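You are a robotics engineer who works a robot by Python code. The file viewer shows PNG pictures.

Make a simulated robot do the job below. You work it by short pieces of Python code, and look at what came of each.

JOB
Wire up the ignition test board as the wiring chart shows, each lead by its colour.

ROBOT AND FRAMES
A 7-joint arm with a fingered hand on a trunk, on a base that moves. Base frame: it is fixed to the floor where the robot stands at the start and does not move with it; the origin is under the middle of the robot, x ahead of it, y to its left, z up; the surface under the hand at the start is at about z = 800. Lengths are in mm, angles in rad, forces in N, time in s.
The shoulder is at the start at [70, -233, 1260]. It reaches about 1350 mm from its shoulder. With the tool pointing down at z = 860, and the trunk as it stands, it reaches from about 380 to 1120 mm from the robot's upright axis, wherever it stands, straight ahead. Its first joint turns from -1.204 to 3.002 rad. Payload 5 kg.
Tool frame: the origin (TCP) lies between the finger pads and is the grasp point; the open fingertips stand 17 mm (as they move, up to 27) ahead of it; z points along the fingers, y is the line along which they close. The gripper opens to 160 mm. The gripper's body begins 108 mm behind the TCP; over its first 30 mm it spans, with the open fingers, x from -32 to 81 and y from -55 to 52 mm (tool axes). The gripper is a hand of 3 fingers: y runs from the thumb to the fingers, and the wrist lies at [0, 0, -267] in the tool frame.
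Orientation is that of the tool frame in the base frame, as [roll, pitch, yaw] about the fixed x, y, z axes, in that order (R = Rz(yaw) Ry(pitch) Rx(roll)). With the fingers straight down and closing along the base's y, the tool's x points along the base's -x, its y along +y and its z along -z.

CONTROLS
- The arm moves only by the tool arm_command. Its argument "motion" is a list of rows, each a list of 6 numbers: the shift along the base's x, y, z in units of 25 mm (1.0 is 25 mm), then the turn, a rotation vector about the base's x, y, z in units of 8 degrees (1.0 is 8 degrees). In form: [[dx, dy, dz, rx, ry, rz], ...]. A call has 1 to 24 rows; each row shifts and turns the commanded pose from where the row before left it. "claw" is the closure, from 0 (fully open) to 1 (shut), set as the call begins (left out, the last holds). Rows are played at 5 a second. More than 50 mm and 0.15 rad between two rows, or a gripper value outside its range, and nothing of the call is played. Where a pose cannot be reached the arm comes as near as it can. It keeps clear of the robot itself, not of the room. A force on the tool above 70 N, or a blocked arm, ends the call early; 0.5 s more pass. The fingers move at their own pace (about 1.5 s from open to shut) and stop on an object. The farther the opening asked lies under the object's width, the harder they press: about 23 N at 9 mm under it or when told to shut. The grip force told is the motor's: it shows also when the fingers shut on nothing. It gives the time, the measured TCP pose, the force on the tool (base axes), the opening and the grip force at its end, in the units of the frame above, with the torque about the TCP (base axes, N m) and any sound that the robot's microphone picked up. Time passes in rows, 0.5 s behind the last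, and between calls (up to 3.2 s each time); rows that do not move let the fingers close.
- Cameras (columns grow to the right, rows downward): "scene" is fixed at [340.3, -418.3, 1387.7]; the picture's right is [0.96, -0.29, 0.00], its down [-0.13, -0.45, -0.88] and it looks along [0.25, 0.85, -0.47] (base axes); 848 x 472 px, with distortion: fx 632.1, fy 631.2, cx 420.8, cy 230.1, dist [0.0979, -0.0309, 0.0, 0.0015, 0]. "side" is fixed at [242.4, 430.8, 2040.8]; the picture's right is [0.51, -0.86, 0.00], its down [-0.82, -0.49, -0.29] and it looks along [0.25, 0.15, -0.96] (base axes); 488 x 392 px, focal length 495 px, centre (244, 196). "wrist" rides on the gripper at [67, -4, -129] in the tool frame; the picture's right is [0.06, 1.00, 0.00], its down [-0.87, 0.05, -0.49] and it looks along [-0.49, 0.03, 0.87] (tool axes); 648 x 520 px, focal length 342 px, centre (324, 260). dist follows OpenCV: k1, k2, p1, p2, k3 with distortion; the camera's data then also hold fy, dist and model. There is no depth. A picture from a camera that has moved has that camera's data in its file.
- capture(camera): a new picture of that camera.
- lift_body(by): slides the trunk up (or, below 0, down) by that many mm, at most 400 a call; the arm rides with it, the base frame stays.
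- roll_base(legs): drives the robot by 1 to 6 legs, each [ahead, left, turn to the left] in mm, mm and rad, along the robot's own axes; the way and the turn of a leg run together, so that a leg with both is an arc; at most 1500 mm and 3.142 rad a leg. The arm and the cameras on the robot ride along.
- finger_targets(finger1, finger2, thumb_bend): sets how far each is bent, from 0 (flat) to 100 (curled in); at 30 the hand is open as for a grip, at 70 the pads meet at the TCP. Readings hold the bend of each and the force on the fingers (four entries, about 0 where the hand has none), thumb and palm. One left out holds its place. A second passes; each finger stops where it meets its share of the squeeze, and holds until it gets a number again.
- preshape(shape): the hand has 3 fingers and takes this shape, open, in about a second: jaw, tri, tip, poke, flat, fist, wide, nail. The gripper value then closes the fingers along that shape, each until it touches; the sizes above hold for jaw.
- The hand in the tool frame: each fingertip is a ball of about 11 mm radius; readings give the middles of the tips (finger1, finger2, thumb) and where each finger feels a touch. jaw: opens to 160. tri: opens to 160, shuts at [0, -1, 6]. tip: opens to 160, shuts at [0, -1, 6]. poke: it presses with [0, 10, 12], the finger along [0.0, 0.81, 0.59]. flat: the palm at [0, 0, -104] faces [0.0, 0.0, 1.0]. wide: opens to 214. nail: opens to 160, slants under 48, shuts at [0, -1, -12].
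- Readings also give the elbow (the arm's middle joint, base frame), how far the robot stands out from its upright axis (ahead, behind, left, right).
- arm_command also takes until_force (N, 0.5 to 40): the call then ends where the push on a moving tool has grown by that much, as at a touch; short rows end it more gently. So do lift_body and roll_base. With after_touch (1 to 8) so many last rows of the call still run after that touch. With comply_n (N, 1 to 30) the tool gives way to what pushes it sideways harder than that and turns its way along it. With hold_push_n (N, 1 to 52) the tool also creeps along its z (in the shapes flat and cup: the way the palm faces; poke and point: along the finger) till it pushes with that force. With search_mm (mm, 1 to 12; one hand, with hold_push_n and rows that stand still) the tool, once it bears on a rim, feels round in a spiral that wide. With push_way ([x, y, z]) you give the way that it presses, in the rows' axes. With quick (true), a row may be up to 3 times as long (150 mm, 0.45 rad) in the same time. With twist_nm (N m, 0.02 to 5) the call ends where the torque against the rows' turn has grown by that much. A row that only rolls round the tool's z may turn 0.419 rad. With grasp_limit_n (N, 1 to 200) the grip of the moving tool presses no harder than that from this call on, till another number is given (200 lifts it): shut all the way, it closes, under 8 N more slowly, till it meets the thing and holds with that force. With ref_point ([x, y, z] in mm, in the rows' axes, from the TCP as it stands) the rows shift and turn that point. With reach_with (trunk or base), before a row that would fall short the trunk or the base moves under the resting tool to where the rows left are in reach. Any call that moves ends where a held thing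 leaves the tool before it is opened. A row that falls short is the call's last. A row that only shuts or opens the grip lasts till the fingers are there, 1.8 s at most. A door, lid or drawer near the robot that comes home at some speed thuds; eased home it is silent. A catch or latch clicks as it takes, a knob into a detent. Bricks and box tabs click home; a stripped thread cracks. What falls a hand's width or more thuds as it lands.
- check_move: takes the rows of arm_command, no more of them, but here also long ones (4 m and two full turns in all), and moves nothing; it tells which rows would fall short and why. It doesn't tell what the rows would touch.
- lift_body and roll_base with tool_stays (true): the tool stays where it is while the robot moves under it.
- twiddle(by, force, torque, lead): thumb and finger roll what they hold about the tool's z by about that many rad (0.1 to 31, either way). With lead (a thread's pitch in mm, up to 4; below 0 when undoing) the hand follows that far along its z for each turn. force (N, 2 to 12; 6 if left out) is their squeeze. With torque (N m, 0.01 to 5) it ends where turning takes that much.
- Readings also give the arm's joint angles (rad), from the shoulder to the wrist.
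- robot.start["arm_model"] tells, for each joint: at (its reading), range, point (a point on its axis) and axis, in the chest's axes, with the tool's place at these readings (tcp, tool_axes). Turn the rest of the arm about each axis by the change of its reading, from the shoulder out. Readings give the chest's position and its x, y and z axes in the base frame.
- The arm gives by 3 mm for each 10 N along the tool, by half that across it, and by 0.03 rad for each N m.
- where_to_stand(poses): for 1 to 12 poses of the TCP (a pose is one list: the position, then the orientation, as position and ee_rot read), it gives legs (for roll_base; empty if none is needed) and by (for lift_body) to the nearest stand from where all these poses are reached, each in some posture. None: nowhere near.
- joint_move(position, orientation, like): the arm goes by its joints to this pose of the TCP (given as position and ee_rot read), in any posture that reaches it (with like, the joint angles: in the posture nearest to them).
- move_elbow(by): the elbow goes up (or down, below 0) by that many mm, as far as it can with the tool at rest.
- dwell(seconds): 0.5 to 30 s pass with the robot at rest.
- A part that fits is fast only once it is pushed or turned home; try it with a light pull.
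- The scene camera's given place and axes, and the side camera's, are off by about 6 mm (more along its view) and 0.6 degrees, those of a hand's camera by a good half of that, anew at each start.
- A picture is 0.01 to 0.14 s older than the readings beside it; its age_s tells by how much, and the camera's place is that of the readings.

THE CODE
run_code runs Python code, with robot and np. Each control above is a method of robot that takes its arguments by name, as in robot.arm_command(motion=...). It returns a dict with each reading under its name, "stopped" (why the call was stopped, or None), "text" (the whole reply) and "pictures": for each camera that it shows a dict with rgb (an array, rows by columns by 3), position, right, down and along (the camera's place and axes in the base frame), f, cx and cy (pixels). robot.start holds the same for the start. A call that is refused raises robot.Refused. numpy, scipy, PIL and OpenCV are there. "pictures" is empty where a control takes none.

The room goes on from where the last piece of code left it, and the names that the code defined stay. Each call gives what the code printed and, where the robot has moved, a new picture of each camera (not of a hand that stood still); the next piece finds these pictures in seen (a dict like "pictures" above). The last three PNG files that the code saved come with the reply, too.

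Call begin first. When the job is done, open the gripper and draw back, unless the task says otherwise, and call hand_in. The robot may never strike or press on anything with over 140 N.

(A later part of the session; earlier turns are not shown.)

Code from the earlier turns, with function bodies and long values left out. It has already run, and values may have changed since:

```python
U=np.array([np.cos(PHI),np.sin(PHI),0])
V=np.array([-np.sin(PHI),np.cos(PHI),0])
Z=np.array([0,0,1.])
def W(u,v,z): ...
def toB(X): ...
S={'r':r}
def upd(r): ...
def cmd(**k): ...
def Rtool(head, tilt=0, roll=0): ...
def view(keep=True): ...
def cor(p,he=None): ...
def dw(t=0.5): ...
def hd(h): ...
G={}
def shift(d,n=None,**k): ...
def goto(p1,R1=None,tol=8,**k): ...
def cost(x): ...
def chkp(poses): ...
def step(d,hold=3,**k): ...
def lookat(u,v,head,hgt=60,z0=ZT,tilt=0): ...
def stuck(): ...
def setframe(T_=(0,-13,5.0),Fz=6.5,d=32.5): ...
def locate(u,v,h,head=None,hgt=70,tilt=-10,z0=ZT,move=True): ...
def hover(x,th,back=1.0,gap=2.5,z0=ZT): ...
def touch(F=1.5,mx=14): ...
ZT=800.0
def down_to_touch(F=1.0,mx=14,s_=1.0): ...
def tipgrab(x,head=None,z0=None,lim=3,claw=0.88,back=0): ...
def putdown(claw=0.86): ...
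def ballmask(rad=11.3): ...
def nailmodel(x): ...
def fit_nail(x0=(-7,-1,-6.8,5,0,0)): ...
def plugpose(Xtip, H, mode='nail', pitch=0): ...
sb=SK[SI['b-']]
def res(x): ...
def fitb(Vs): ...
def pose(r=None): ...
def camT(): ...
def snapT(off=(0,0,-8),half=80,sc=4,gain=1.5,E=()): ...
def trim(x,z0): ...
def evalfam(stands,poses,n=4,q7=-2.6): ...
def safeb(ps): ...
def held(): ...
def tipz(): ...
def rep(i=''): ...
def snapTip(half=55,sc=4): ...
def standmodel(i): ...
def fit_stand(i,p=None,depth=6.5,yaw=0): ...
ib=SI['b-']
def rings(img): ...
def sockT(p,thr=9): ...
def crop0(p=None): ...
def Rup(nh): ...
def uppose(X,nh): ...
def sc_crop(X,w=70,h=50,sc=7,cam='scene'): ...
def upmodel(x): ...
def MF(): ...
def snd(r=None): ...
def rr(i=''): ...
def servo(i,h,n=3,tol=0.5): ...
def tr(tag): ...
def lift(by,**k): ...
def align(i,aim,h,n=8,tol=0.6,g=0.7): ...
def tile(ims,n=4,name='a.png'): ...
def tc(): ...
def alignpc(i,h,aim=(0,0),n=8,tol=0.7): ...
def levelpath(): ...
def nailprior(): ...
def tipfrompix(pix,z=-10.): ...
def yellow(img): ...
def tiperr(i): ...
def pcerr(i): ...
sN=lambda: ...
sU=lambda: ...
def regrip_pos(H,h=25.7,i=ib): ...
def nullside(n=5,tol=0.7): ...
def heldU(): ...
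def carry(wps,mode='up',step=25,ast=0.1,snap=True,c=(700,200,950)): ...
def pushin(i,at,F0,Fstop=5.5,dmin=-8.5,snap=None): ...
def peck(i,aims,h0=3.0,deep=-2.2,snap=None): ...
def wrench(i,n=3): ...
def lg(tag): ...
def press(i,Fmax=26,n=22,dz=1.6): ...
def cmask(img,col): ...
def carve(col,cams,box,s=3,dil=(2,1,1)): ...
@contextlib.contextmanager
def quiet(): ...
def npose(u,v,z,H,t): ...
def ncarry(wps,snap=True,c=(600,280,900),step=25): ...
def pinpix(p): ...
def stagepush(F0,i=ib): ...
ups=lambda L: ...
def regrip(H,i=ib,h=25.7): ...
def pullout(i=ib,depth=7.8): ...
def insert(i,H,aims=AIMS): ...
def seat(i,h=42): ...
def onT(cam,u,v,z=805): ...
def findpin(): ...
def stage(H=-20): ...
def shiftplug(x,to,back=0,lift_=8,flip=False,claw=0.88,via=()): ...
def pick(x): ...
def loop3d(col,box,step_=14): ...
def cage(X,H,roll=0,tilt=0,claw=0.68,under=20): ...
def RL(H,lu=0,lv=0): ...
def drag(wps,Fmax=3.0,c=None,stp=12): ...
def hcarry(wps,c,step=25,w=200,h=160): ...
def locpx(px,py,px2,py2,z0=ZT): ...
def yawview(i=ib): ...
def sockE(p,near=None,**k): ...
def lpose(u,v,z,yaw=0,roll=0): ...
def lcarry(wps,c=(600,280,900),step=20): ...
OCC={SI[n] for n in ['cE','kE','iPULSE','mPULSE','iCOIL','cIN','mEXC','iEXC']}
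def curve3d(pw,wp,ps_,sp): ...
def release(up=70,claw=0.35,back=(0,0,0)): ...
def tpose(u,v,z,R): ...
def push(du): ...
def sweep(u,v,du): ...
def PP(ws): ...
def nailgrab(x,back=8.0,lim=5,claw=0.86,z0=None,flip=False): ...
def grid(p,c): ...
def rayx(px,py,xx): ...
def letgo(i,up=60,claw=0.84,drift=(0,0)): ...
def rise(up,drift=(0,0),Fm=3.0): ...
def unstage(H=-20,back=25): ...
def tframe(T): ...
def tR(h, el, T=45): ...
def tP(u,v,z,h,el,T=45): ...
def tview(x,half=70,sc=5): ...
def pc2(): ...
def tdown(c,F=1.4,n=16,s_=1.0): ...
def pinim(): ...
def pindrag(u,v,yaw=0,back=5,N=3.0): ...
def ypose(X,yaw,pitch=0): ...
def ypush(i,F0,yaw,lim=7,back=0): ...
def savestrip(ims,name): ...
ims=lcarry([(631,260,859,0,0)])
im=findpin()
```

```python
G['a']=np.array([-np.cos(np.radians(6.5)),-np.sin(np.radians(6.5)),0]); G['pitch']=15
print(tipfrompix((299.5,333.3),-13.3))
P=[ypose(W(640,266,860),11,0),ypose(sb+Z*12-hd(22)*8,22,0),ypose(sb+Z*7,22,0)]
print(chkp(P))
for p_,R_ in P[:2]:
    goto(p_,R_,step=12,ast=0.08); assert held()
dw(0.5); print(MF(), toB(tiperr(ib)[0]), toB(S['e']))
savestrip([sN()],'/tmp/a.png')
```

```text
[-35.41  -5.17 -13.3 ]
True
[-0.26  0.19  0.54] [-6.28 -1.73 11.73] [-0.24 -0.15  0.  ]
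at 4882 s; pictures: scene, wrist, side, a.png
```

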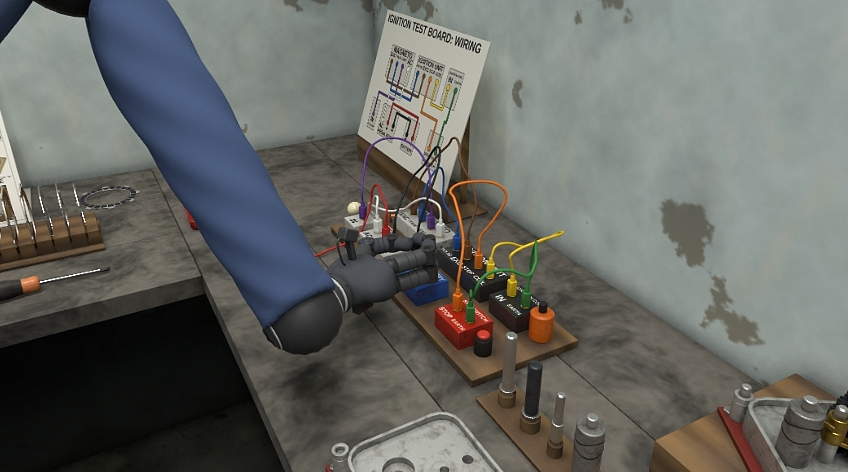

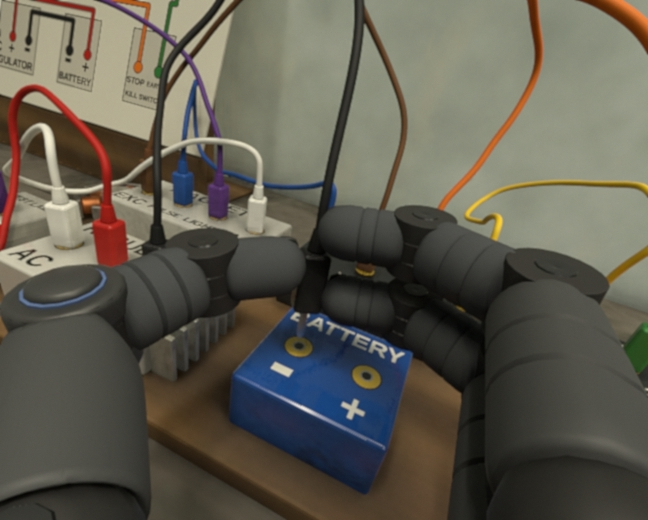

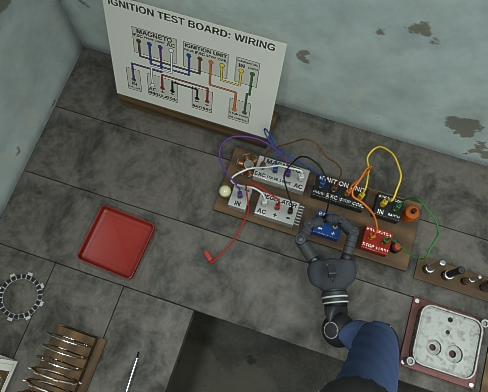

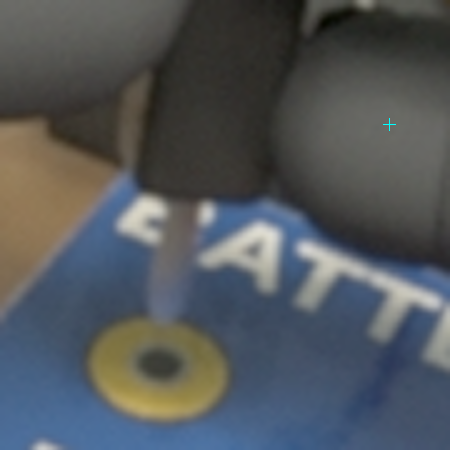

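```python
goto(*P[2],step=6)
ok,ims,F0,at=peck(ib,[(-0.5,-0.2),(-2.1,-0.9),(1.2,0.5),(-0.3,-2.0),(-1.6,1.3)],deep=-3.2,snap=sN); print(ok,at)
if ok: ims.append(ypush(ib,F0,22,lim=10,back=4.5))
savestrip(ims[-4:],'/tmp/a.png')
```

```text
aim (-0.5, -0.2) at [-0.9 -0.3  3.6]: [-1.5 -0.4  3.1] F0.3 [-0.4 -1.   1.7] F0.3 [-0.9 -0.3  0.5] F0.5 [-0.7 -1.2 -0.1] F1.1 [ 0.1 -0.3 -1.6] F0.5 [ 0.5 -0.9 -2.2] F1.0 [ 0.8 -1.3 -2.5] F2.1 [-0.3 -0.4 -3. ] F4.3 [-0.7 -0.3 -3.5] F5.4
aim (-2.1, -0.9) at [-2.1 -0.4  2.6]: [-3.1 -0.7  2.4] F0.7 [-2.1 -1.2  1.1] F0.2 [-4.6 -1.8  2.4] F0.3 [-0.8 -0.2 -0.6] F0.4 [-1.3 -0.5 -1.8] F2.1 [ 0.6 -0.6 -3.8] F0.7
True [ 0.56 -0.63]
[ 0.4 -0.7 -4.2] F[0.7 0.2 2. ] 
[-1.  -1.5 -3.6] F[0.9 0.7 3. ] 
[-2.9 -1.9 -4. ] F[1.  0.9 3.9] 
[-3.4 -1.4 -5.3] F[ 1.7 -0.   3.8] 
[-4.5 -2.1 -5.3] F[1.6 0.4 4.1] 
[-3.3 -1.5 -7.2] F[0.7 0.3 4.5] 
[-2.7 -1.2 -8.7] F[ 0.9 -0.6  4.5] 
[-2.8 -1.1 -9. ] F[ 0.4 -1.3  7.6]
at 4911 s; pictures: scene, wrist, side, a.png
```

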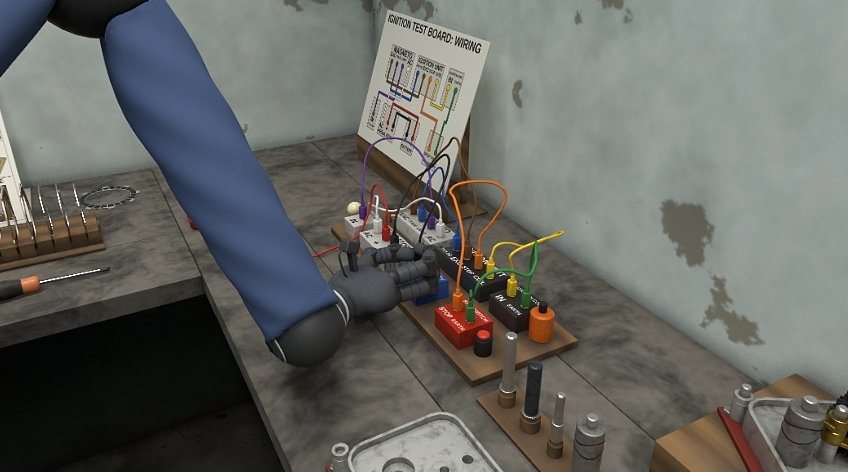

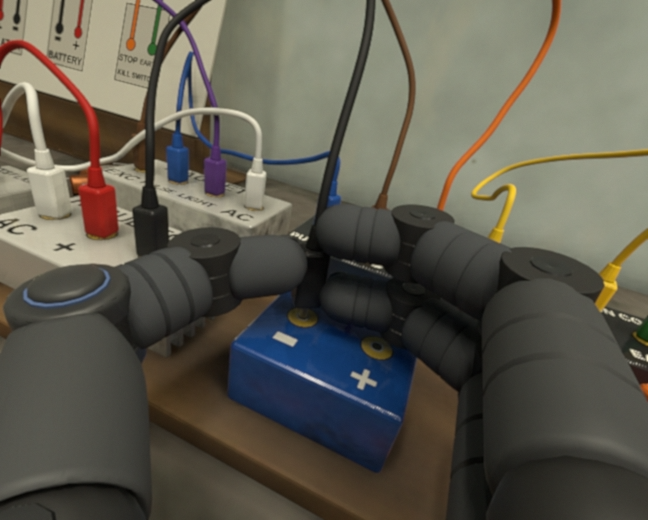

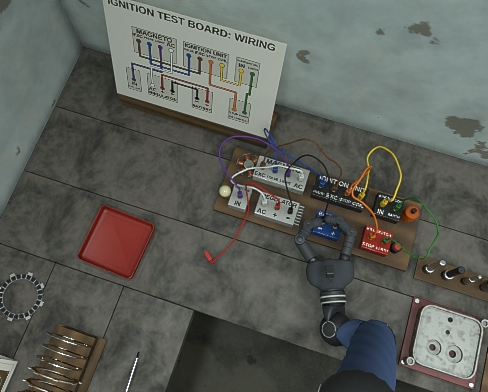

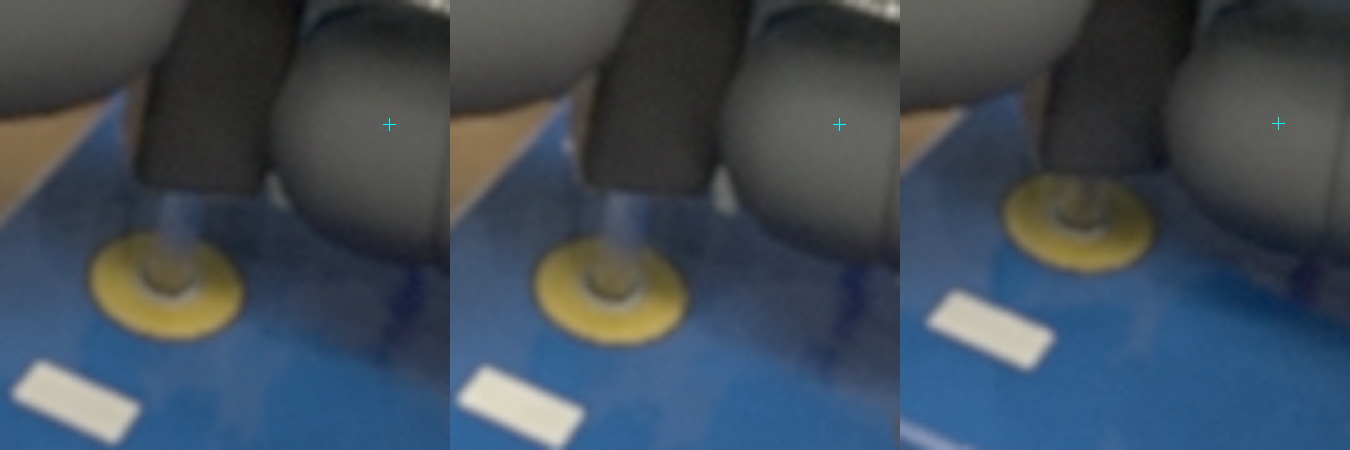

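```python
step(hd(22)*0.5+Z*1.5,2); cmd(motion=[[0]*6]*6,claw=0.85); ims=[sN()]
for k in range(3):
    step(-hd(22)*5+Z*0.7,1); print(MF().round(1))
shift(-hd(15)*45+Z*10,n=3); ims.append(sc_crop(sb+Z*15,60,50,5))
shift(-U*15+Z*60,n=3)
savestrip(ims,'/tmp/a.png')
```

```text
[0.  0.1 0.6]
[ 0.7  0.  -0.1]
[-0.5  1.  -0.1]
at 4919 s; pictures: scene, wrist, side, a.png
```

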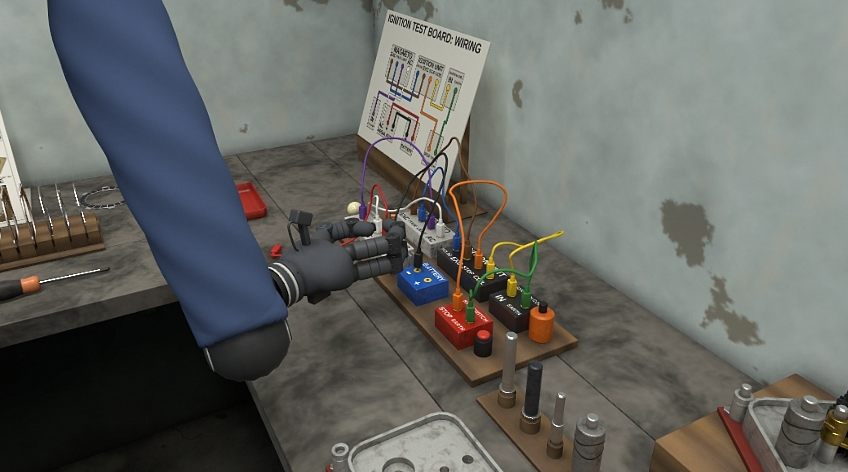

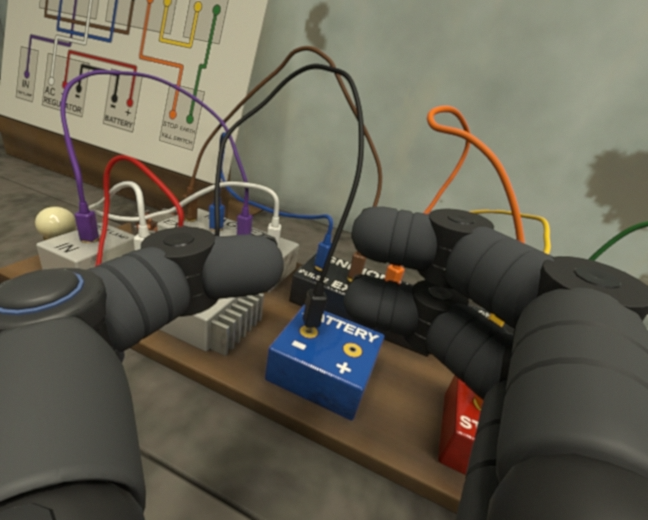

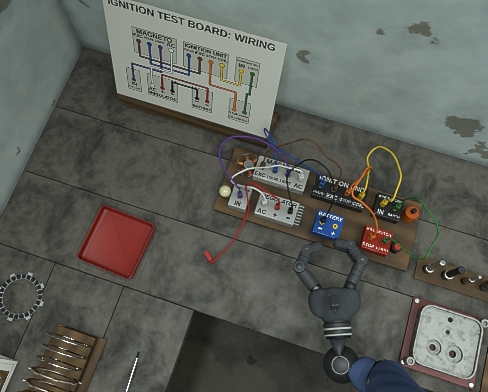

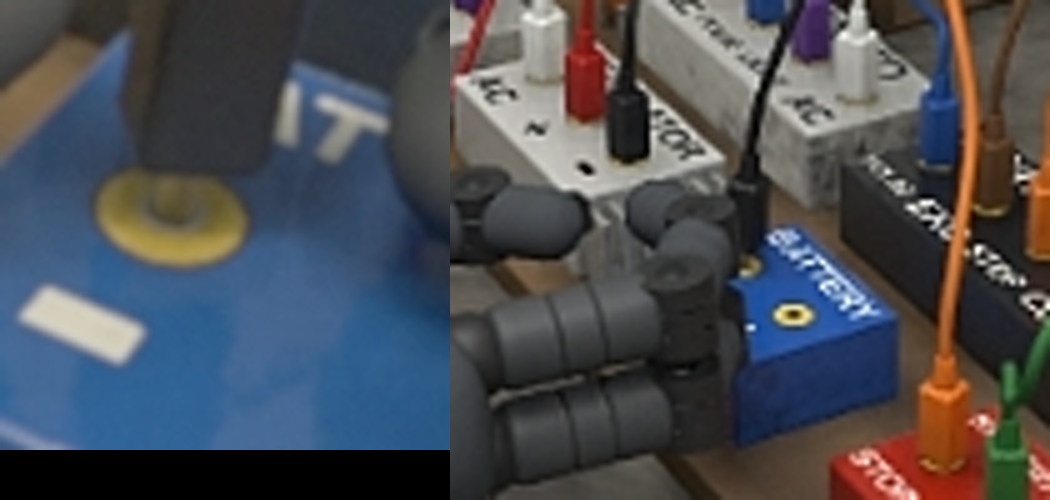

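```python
with quiet():
    goto(W(550,265,990),Rtool(10,45),step=30); goto(W(560,280,1000),Rtool(0,0),step=30)
    upd(robot.preshape(shape='tip')); cmd(motion=[[0]*6]*4,claw=0.78)
    goto(W(600,282,960),Rtool(0,0)); goto(sb+Z*100-U*25+V*5,Rtool(0,0))
savestrip([yawview(ib),sc_crop(sb+Z*70,120,120,2)],'/tmp/a.png')
```

```text
at 4930 s; pictures: scene, wrist, side, a.png
```

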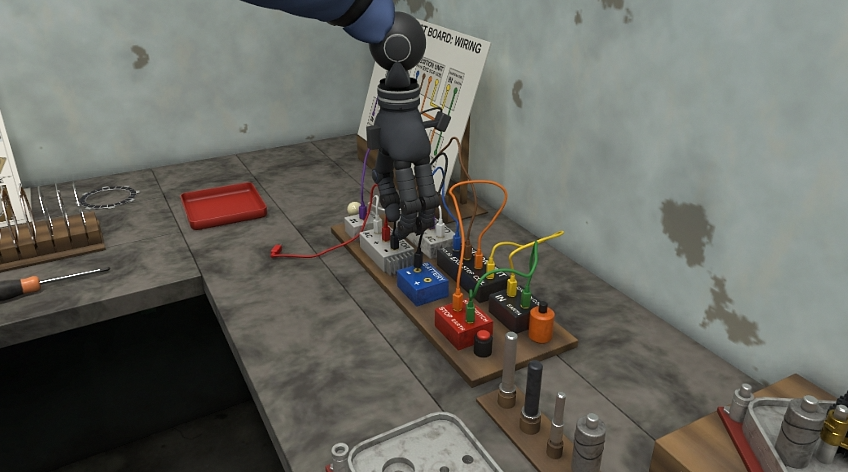

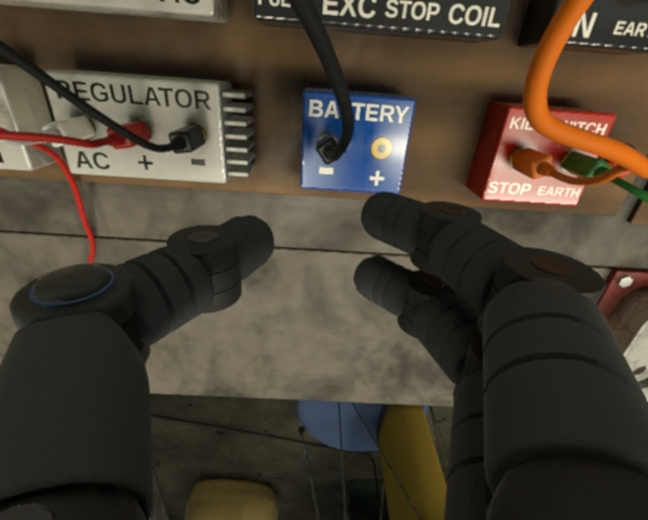

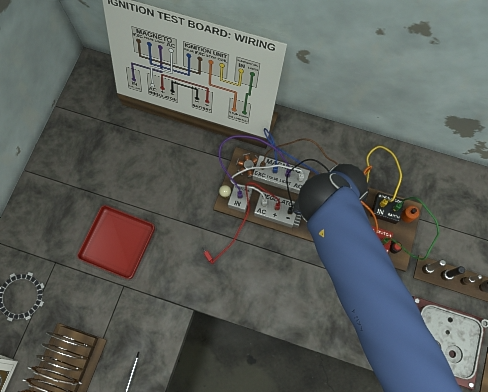

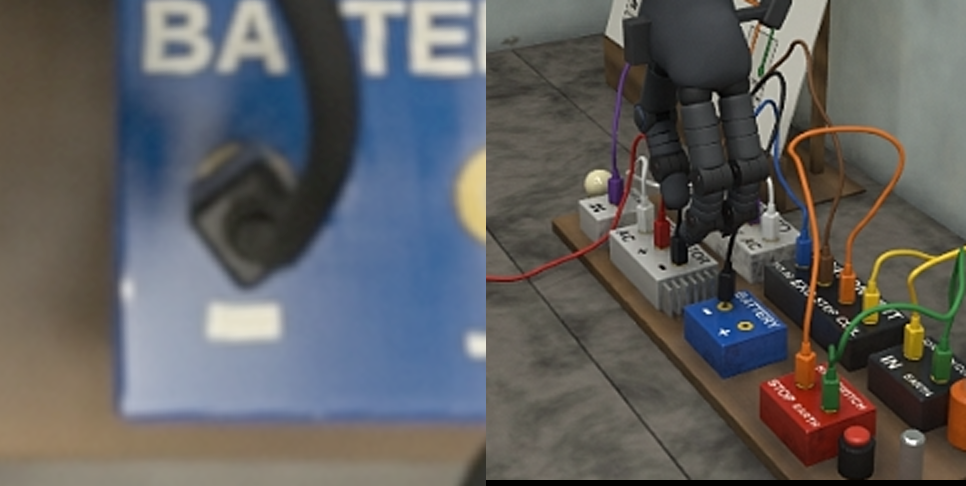

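```python
ims=regrip(5,i=ib)
savestrip(ims,'/tmp/a.png')
```

```text
pinch [69.0, 73.0, 69.0] [[15.0, 13.2, 7.3], [-15.3, 3.0, 2.6], [-0.3, -13.4, 3.6]] [7.5, 0.0, 0.0, 0.1, 7.2, 0.0] 3.9 11.2
[ 0.04 -0.2   0.09] [[10.1, 6.5, 6.2], None, [5.1, -4.7, 3.8]]
at 4939 s; pictures: scene, wrist, side, a.png
```

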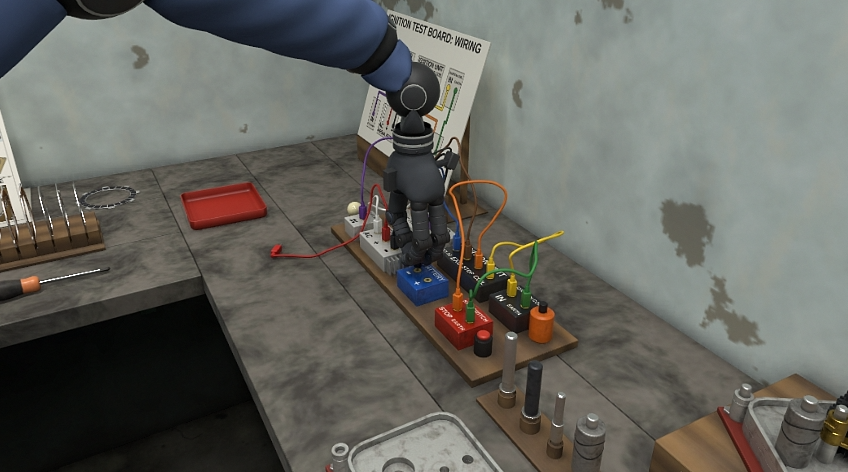

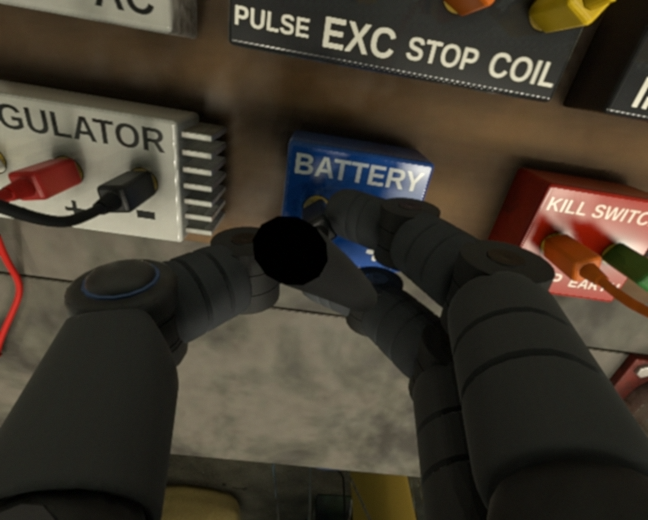

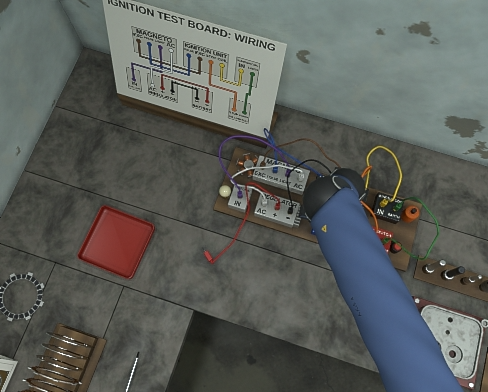

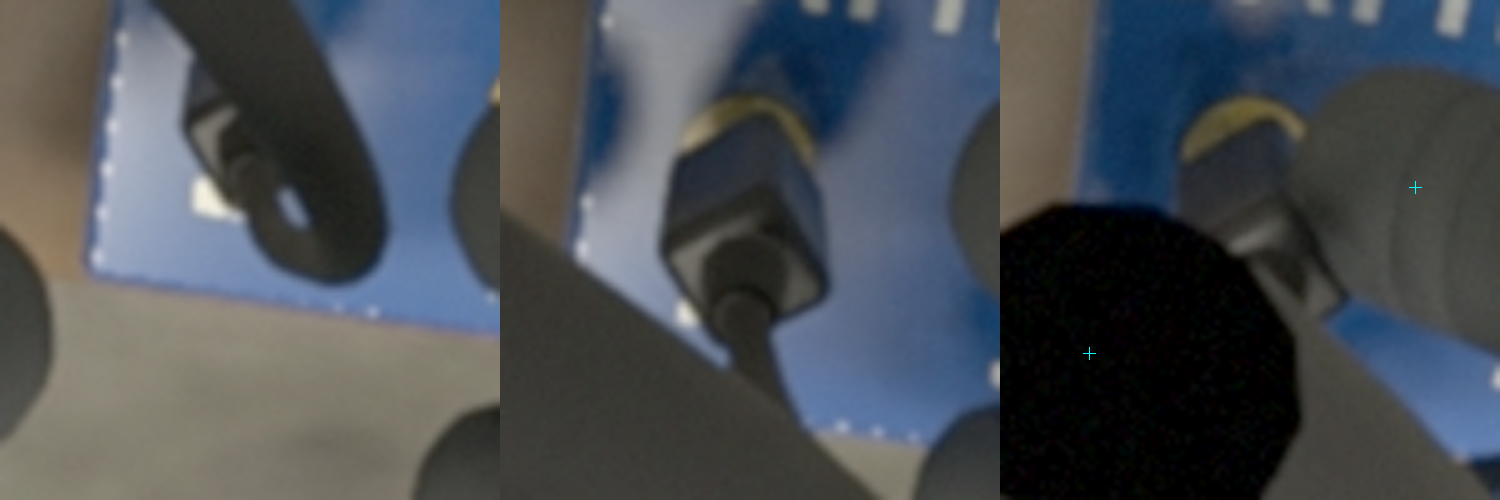

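```python
print(toB(S['e'])); S['freeze']=S['e'].copy()
if np.linalg.norm(S['freeze'])>2: S['freeze']=np.zeros(3)
for k in range(4):
    d=pcerr(ib); step(np.r_[-0.3*d[:2],-1.0],3); print(toB(pcerr(ib)).round(1),MF().round(1),snd())
    if MF()[2]>4.5: break
got,ims=seat(ib); print(got)
savestrip(ims,'/tmp/a.png')
```

```text
[1.44 0.5  0.  ]
[-0.1 -0.1 24.6] [ 0.4 -0.3  1.1] []
[-0.8  1.  24.7] [-0.2 -0.3  2.3] []
[-0.3  1.  24.4] [-1.4 -0.2  3.8] []
[-0.3  0.9 24.4] [-1.5 -0.3  4.4] []
shut [70.0, 72.0, 70.0] [[15.1, 10.7, 7.2], [-14.7, 4.8, 5.0], [-0.1, -9.3, 3.8]] [4.3, 0.0, 0.0, 0.0, 5.9, 0.0] 0.1 10.3
0 [-1.3 -0.7 41.3] [-0.2  0.4  2.6] [-30.  -8. -14.] 5.0 7.3  []
1 [-1.5 -0.4 41. ] [ 0.3 -0.3  4. ] [ 7. 19.  3.] 5.8 7.8  []
2 [-1.  -1.7 39.2] [-0.2  0.3  5.9] [-26.   4. -44.] 5.9 8.7  []
3 [-1.1 -1.5 38.7] [-0.3  0.2  9. ] [-57. -40. -12.] 7.0 9.9  []
4 [ 0.1  0.5 39.7] [-0.2 -0.2 10. ] [-34. -57.  17.] 8.0 10.4  []
5 [-0.5  2.1 38. ] [ 0.7 -1.1  9.9] [15. -0. 39.] 9.7 10.2  []
6 [ 0.4  1.4 35.5] [ 0.1 -0.7  8.2] [-33. -49.  20.] 9.4 10.3  ['heard: snap']
True
at 4963 s; pictures: scene, wrist, side, a.png
```

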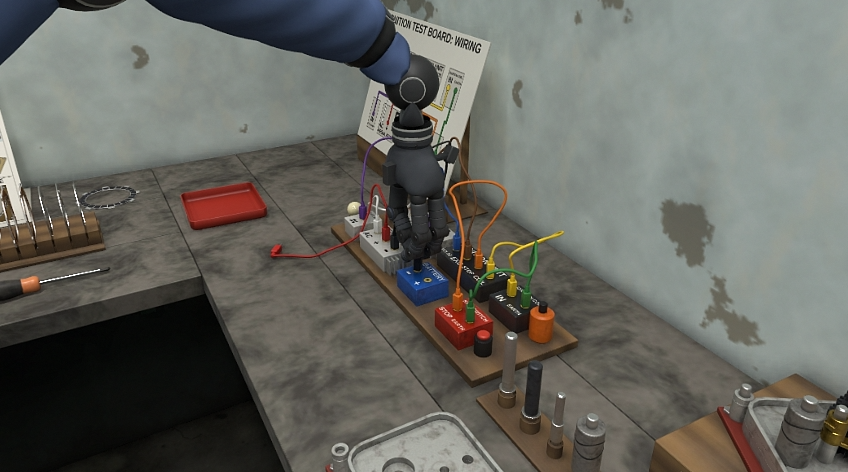

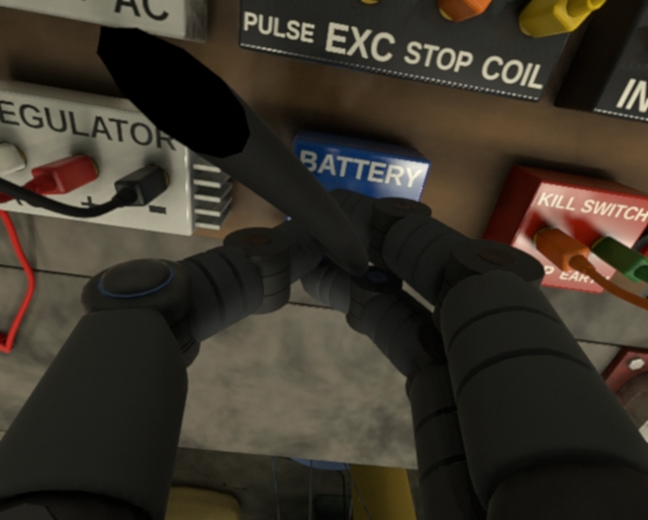

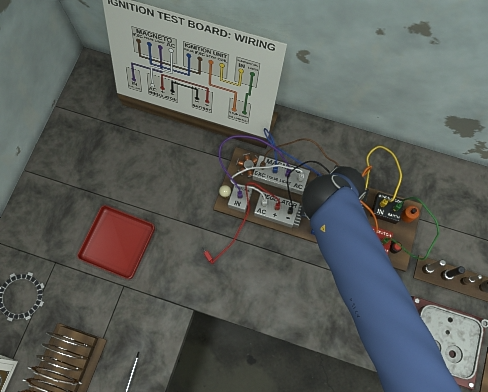

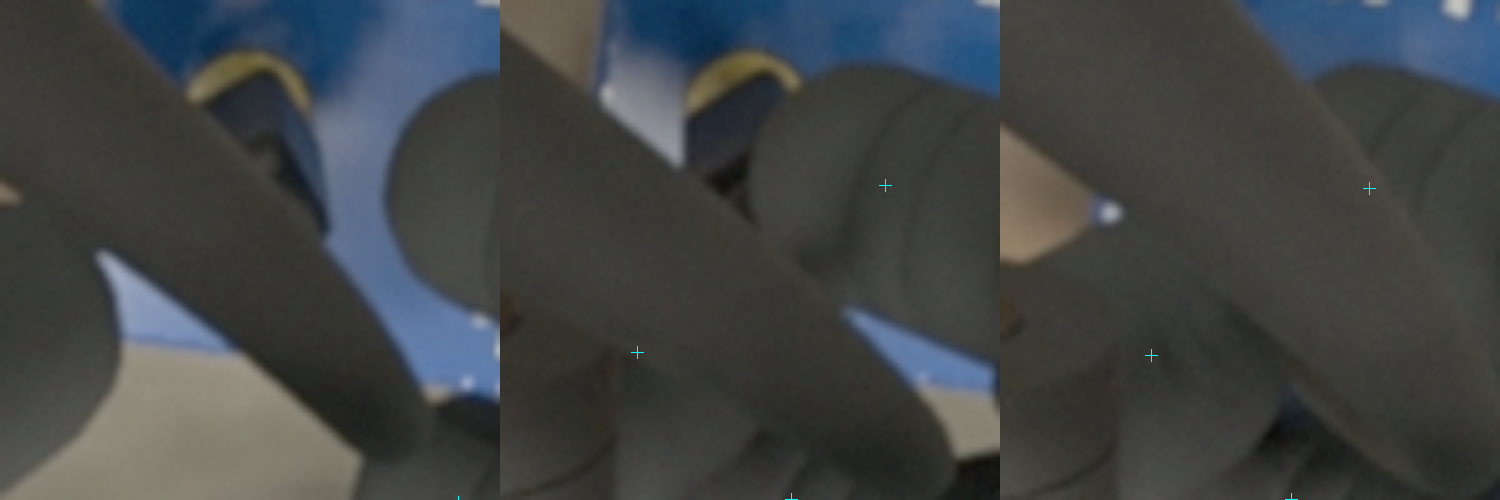

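```python
r=letgo(ib,36,drift=(-30,0)); OCC.add(ib); S['freeze']=None
if r:
    r=rise(18,(-50,0))
if r: goto(W(540,320,960),Rtool(0,0))
savestrip([sc_crop(sb+Z*70,120,120,3)],'/tmp/a.png')
```

```text
last [-0.5  1.7 32.9] [ 0.2 -0.1  9. ] []
off [625. 276. 931.] [-0.3 -0.   0.3]
off [574. 276. 951.] [0.1 0.1 0. ]
at 4973 s; pictures: scene, wrist, side, a.png
```

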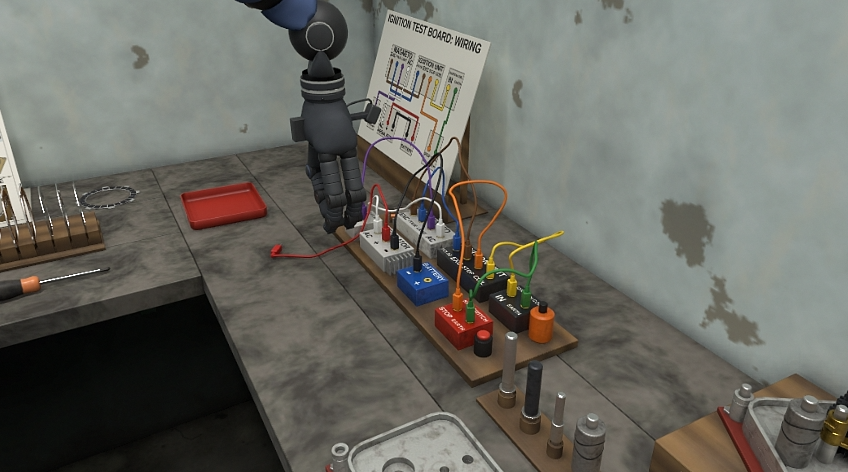

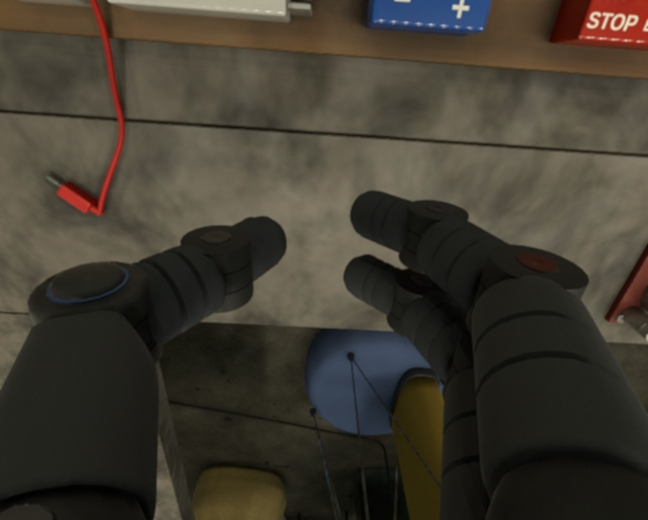

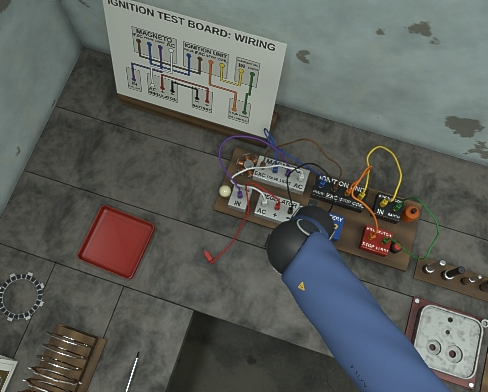

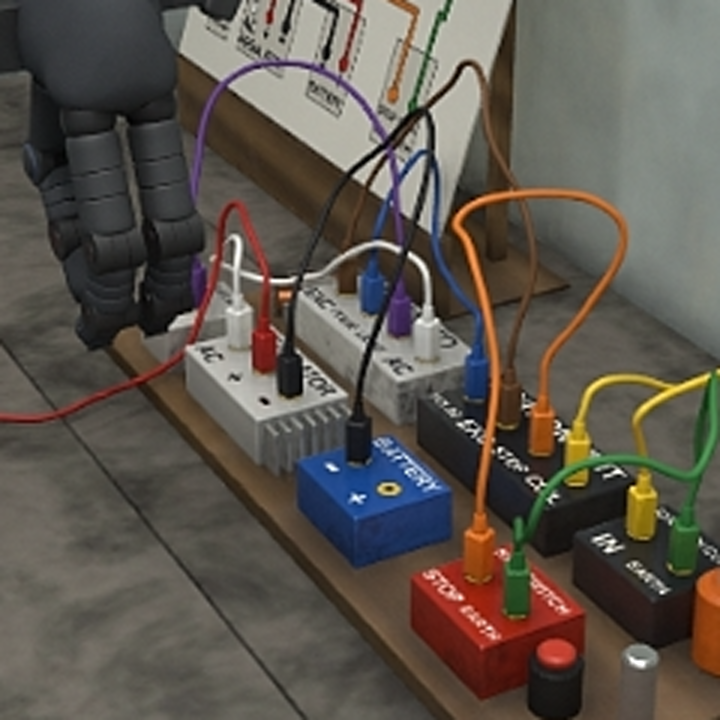

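```python
goto(W(480,440,930),Rtool(-30,0))
x,im=locate(487,530,62,head=-70,hgt=60)
savestrip([im],'/tmp/a.png')
print(S['r']['joints'] if 'joints' in S['r'] else list(S['r'].keys()))
```

```text
plug [489.72 536.36  50.98] 0.99 0.45
['stopped', 'text', 'time', 'position', 'ee_rot', 'force', 'wrist_torque', 'width', 'grasp_force', 'shape', 'bend', 'finger forces', 'fingertips', 'joint angles', 'elbow', "joints allow a turn about the tool's z of", 'trunk travel left (down, up)', 'robot x, y, heading', 'stands out', 'chest position', 'chest axes', 'pictures']
at 4977 s; pictures: scene, wrist, side, a.png
```

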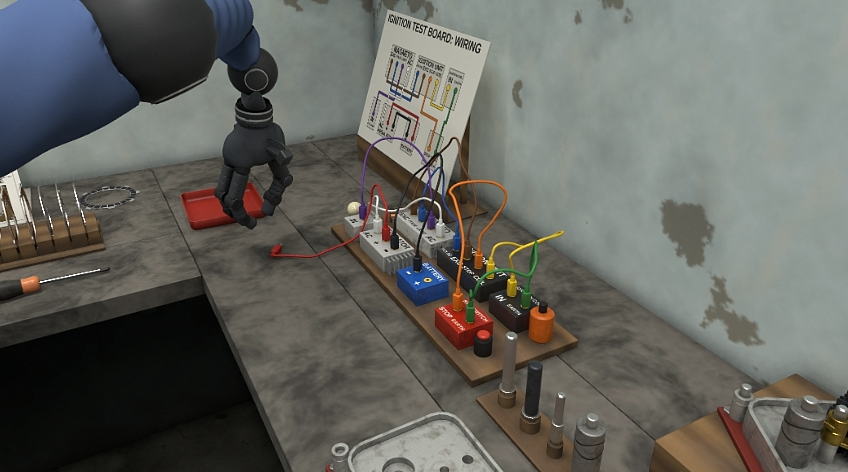

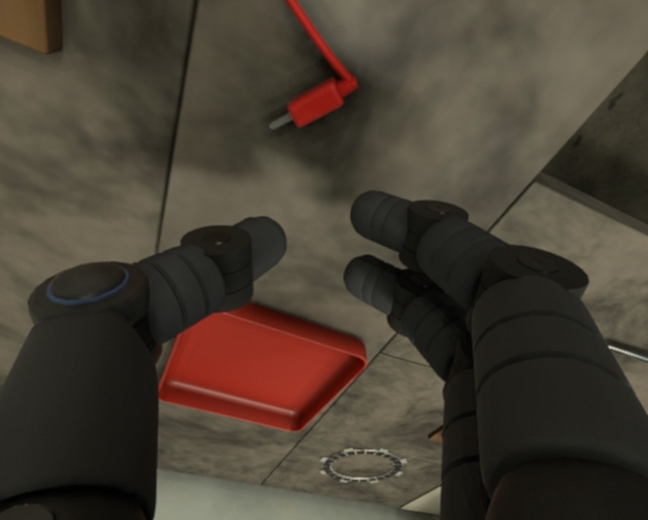

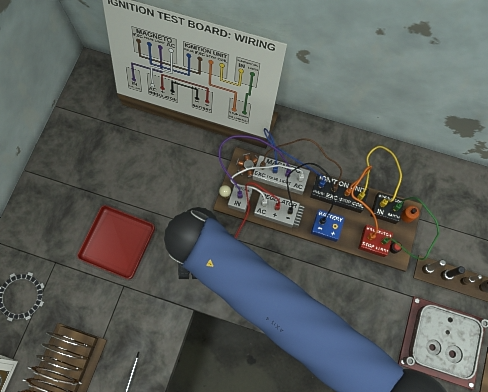

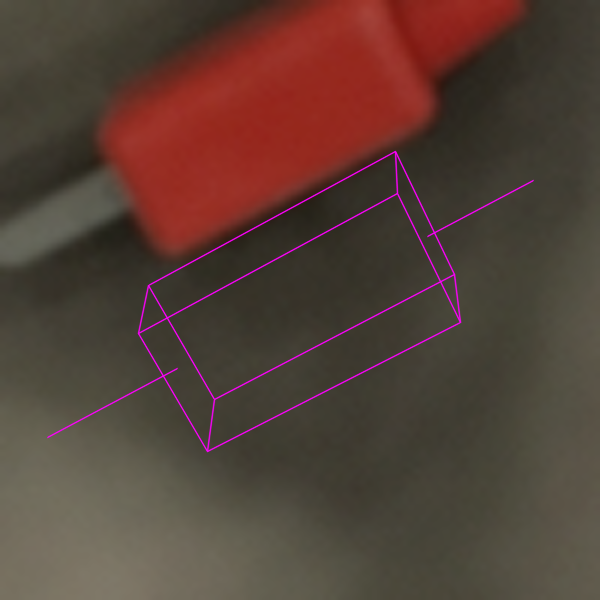

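```python
p=view(False); q=cor(p)
d=q['right']*(315-q['cx'])/q['f']+q['down']*(103-q['cy'])/q['f']+q['along']; X=q['position']+d*(ZT+6.5-q['position'][2])/d[2]; b=toB(X); print(b)
x,im=locate(b[0],b[1],51,move=False); savestrip([im],'/tmp/a.png')
print(S['r']['joint angles'],S['r']["joints allow a turn about the tool's z of"])
c=W(x[0],x[1],ZT)
print(chkp([(c+Z*70,Rtool(x[2]-180,0)),(c+Z*10,Rtool(x[2]-180,0)),(W(470,540,820),Rtool(-70,0)),(W(440,500,820),Rtool(-20,0)),(W(430,420,820),Rtool(10,0))]))
```

```text
[498.38 522.91 806.5 ]
plug [498.23 522.59  50.49] 0.99 0.04
[0.061, 1.937, -0.297, 1.428, -1.227, 0.475, -0.489] [3.491, -3.491]
True
at 4977 s; pictures: scene, wrist, side, a.png
```

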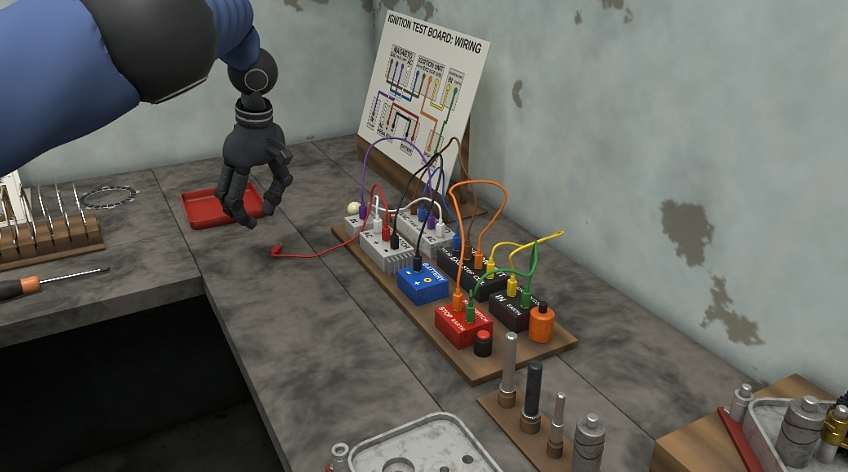

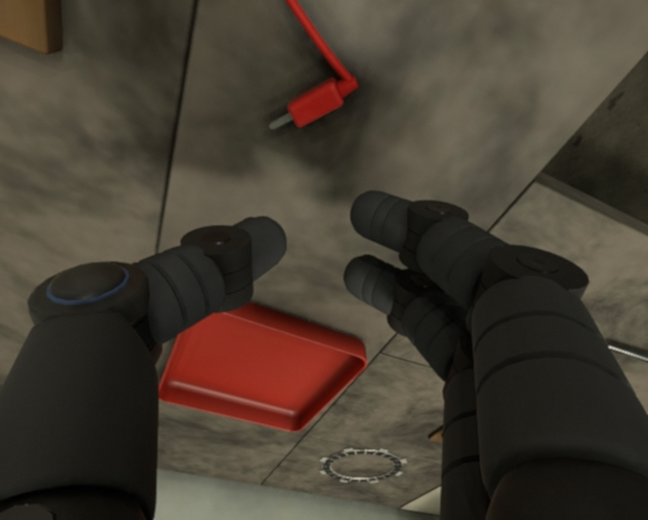

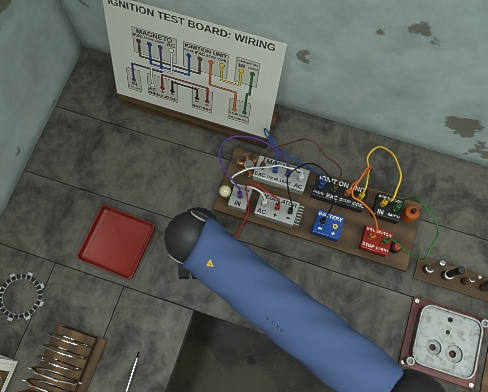

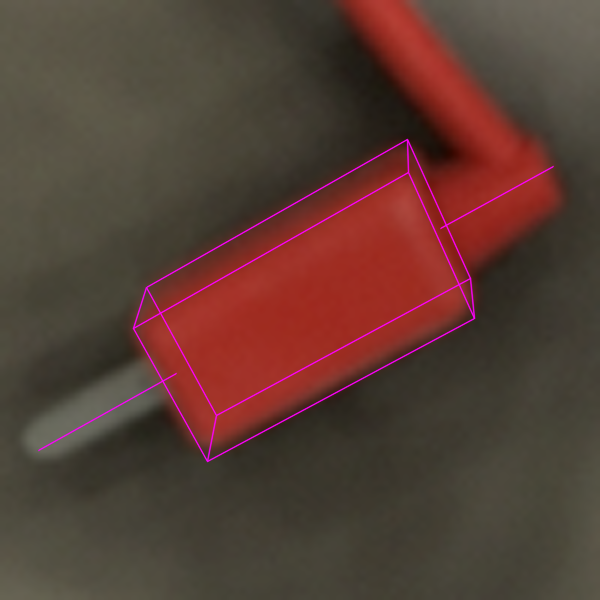

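```python
ims=shiftplug(x,(430,430,195),back=-2,claw=0.88,via=[(478,528,100),(460,520,145),(440,485,175)])
x,im=locate(432,430,198,hgt=60)
savestrip([im]+ims[-2:],'/tmp/a.png')
```

```text
shifted True
plug [427.8  429.85 195.32] 1.0 0.01
at 5019 s; pictures: scene, wrist, side, a.png
```

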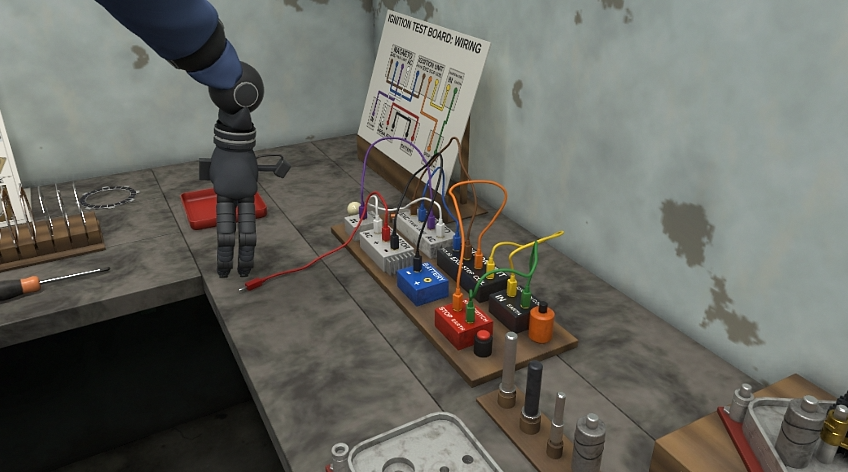

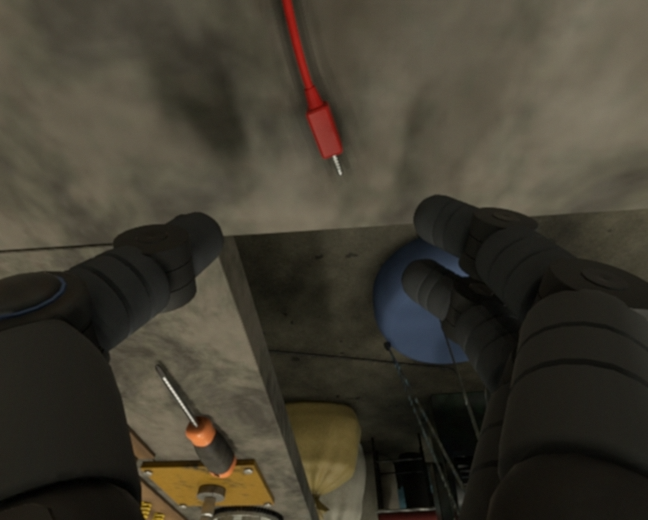

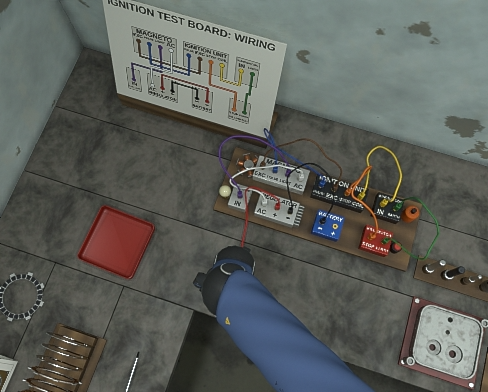

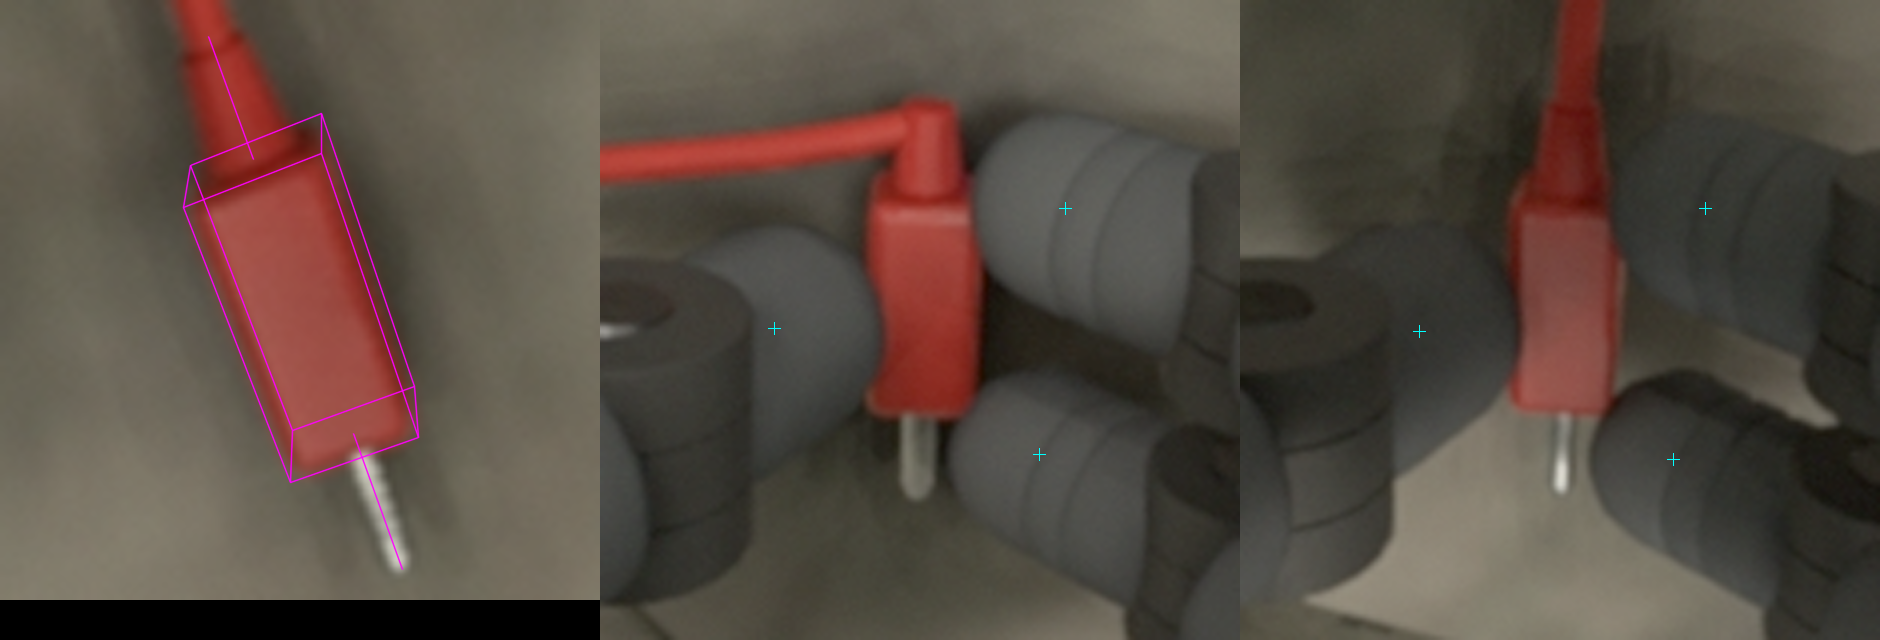

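```python
ims=nailgrab(x); print(held(), G['c']); nailprior()
savestrip(ims,'/tmp/a.png')
for wp in ([(450,420,835,-20,0),(480,380,850,-55,5),(500,330,890,-55,35),(530,290,910,-45,65),(570,260,905,-25,82),(610,250,885,-8,88)],
           [(450,420,835,-20,0),(490,360,850,-45,5),(530,300,880,-35,35),(560,270,900,-25,65),(590,255,895,-12,82),(610,250,885,-5,88)]):
    print(chkp([npose(*w) for w in wp]))
```

```text
trim [430.38 430.74 195.96] [2.6 0.9 0.6] 1.0 0.02
touch 10 [437.77 432.88 799.4 ] err [1.  0.5 0. ] [0.09, 0.47, 1.41] [None, None, [0.7, -23.5, -2.1]]
 [74.0, 73.0, 59.0] [[14.2, 12.2, -12.4], [-15.2, 12.4, -12.4], [-0.4, -16.1, -15.0]] [1.2, 3.2, 0.0, 0.0, 4.3, 0.0] 7.7 4.8
[[13.8, 6.0, -7.6], [-14.4, 7.6, -9.2], [-1.4, -7.7, -11.3]]
 [74.0, 73.0, 59.0] [[14.6, 12.5, -12.2], [-15.2, 12.4, -12.4], [-0.4, -16.1, -15.0]] [0.7, 2.1, 0.0, 0.1, 3.2, 0.1] 7.4 5.3
[[12.1, 3.9, -8.7], [-14.1, 3.3, -13.2], [-1.2, -5.9, -13.2]] None
in hand [-9.08 -1.2  -7.2   5.61 -1.46  3.7 ] tip [-35.45  -3.74  -8.04] 1.0 0.01
True [-9.08 -1.2  -7.2 ]
True
True
at 5042 s; pictures: scene, wrist, side, a.png
```

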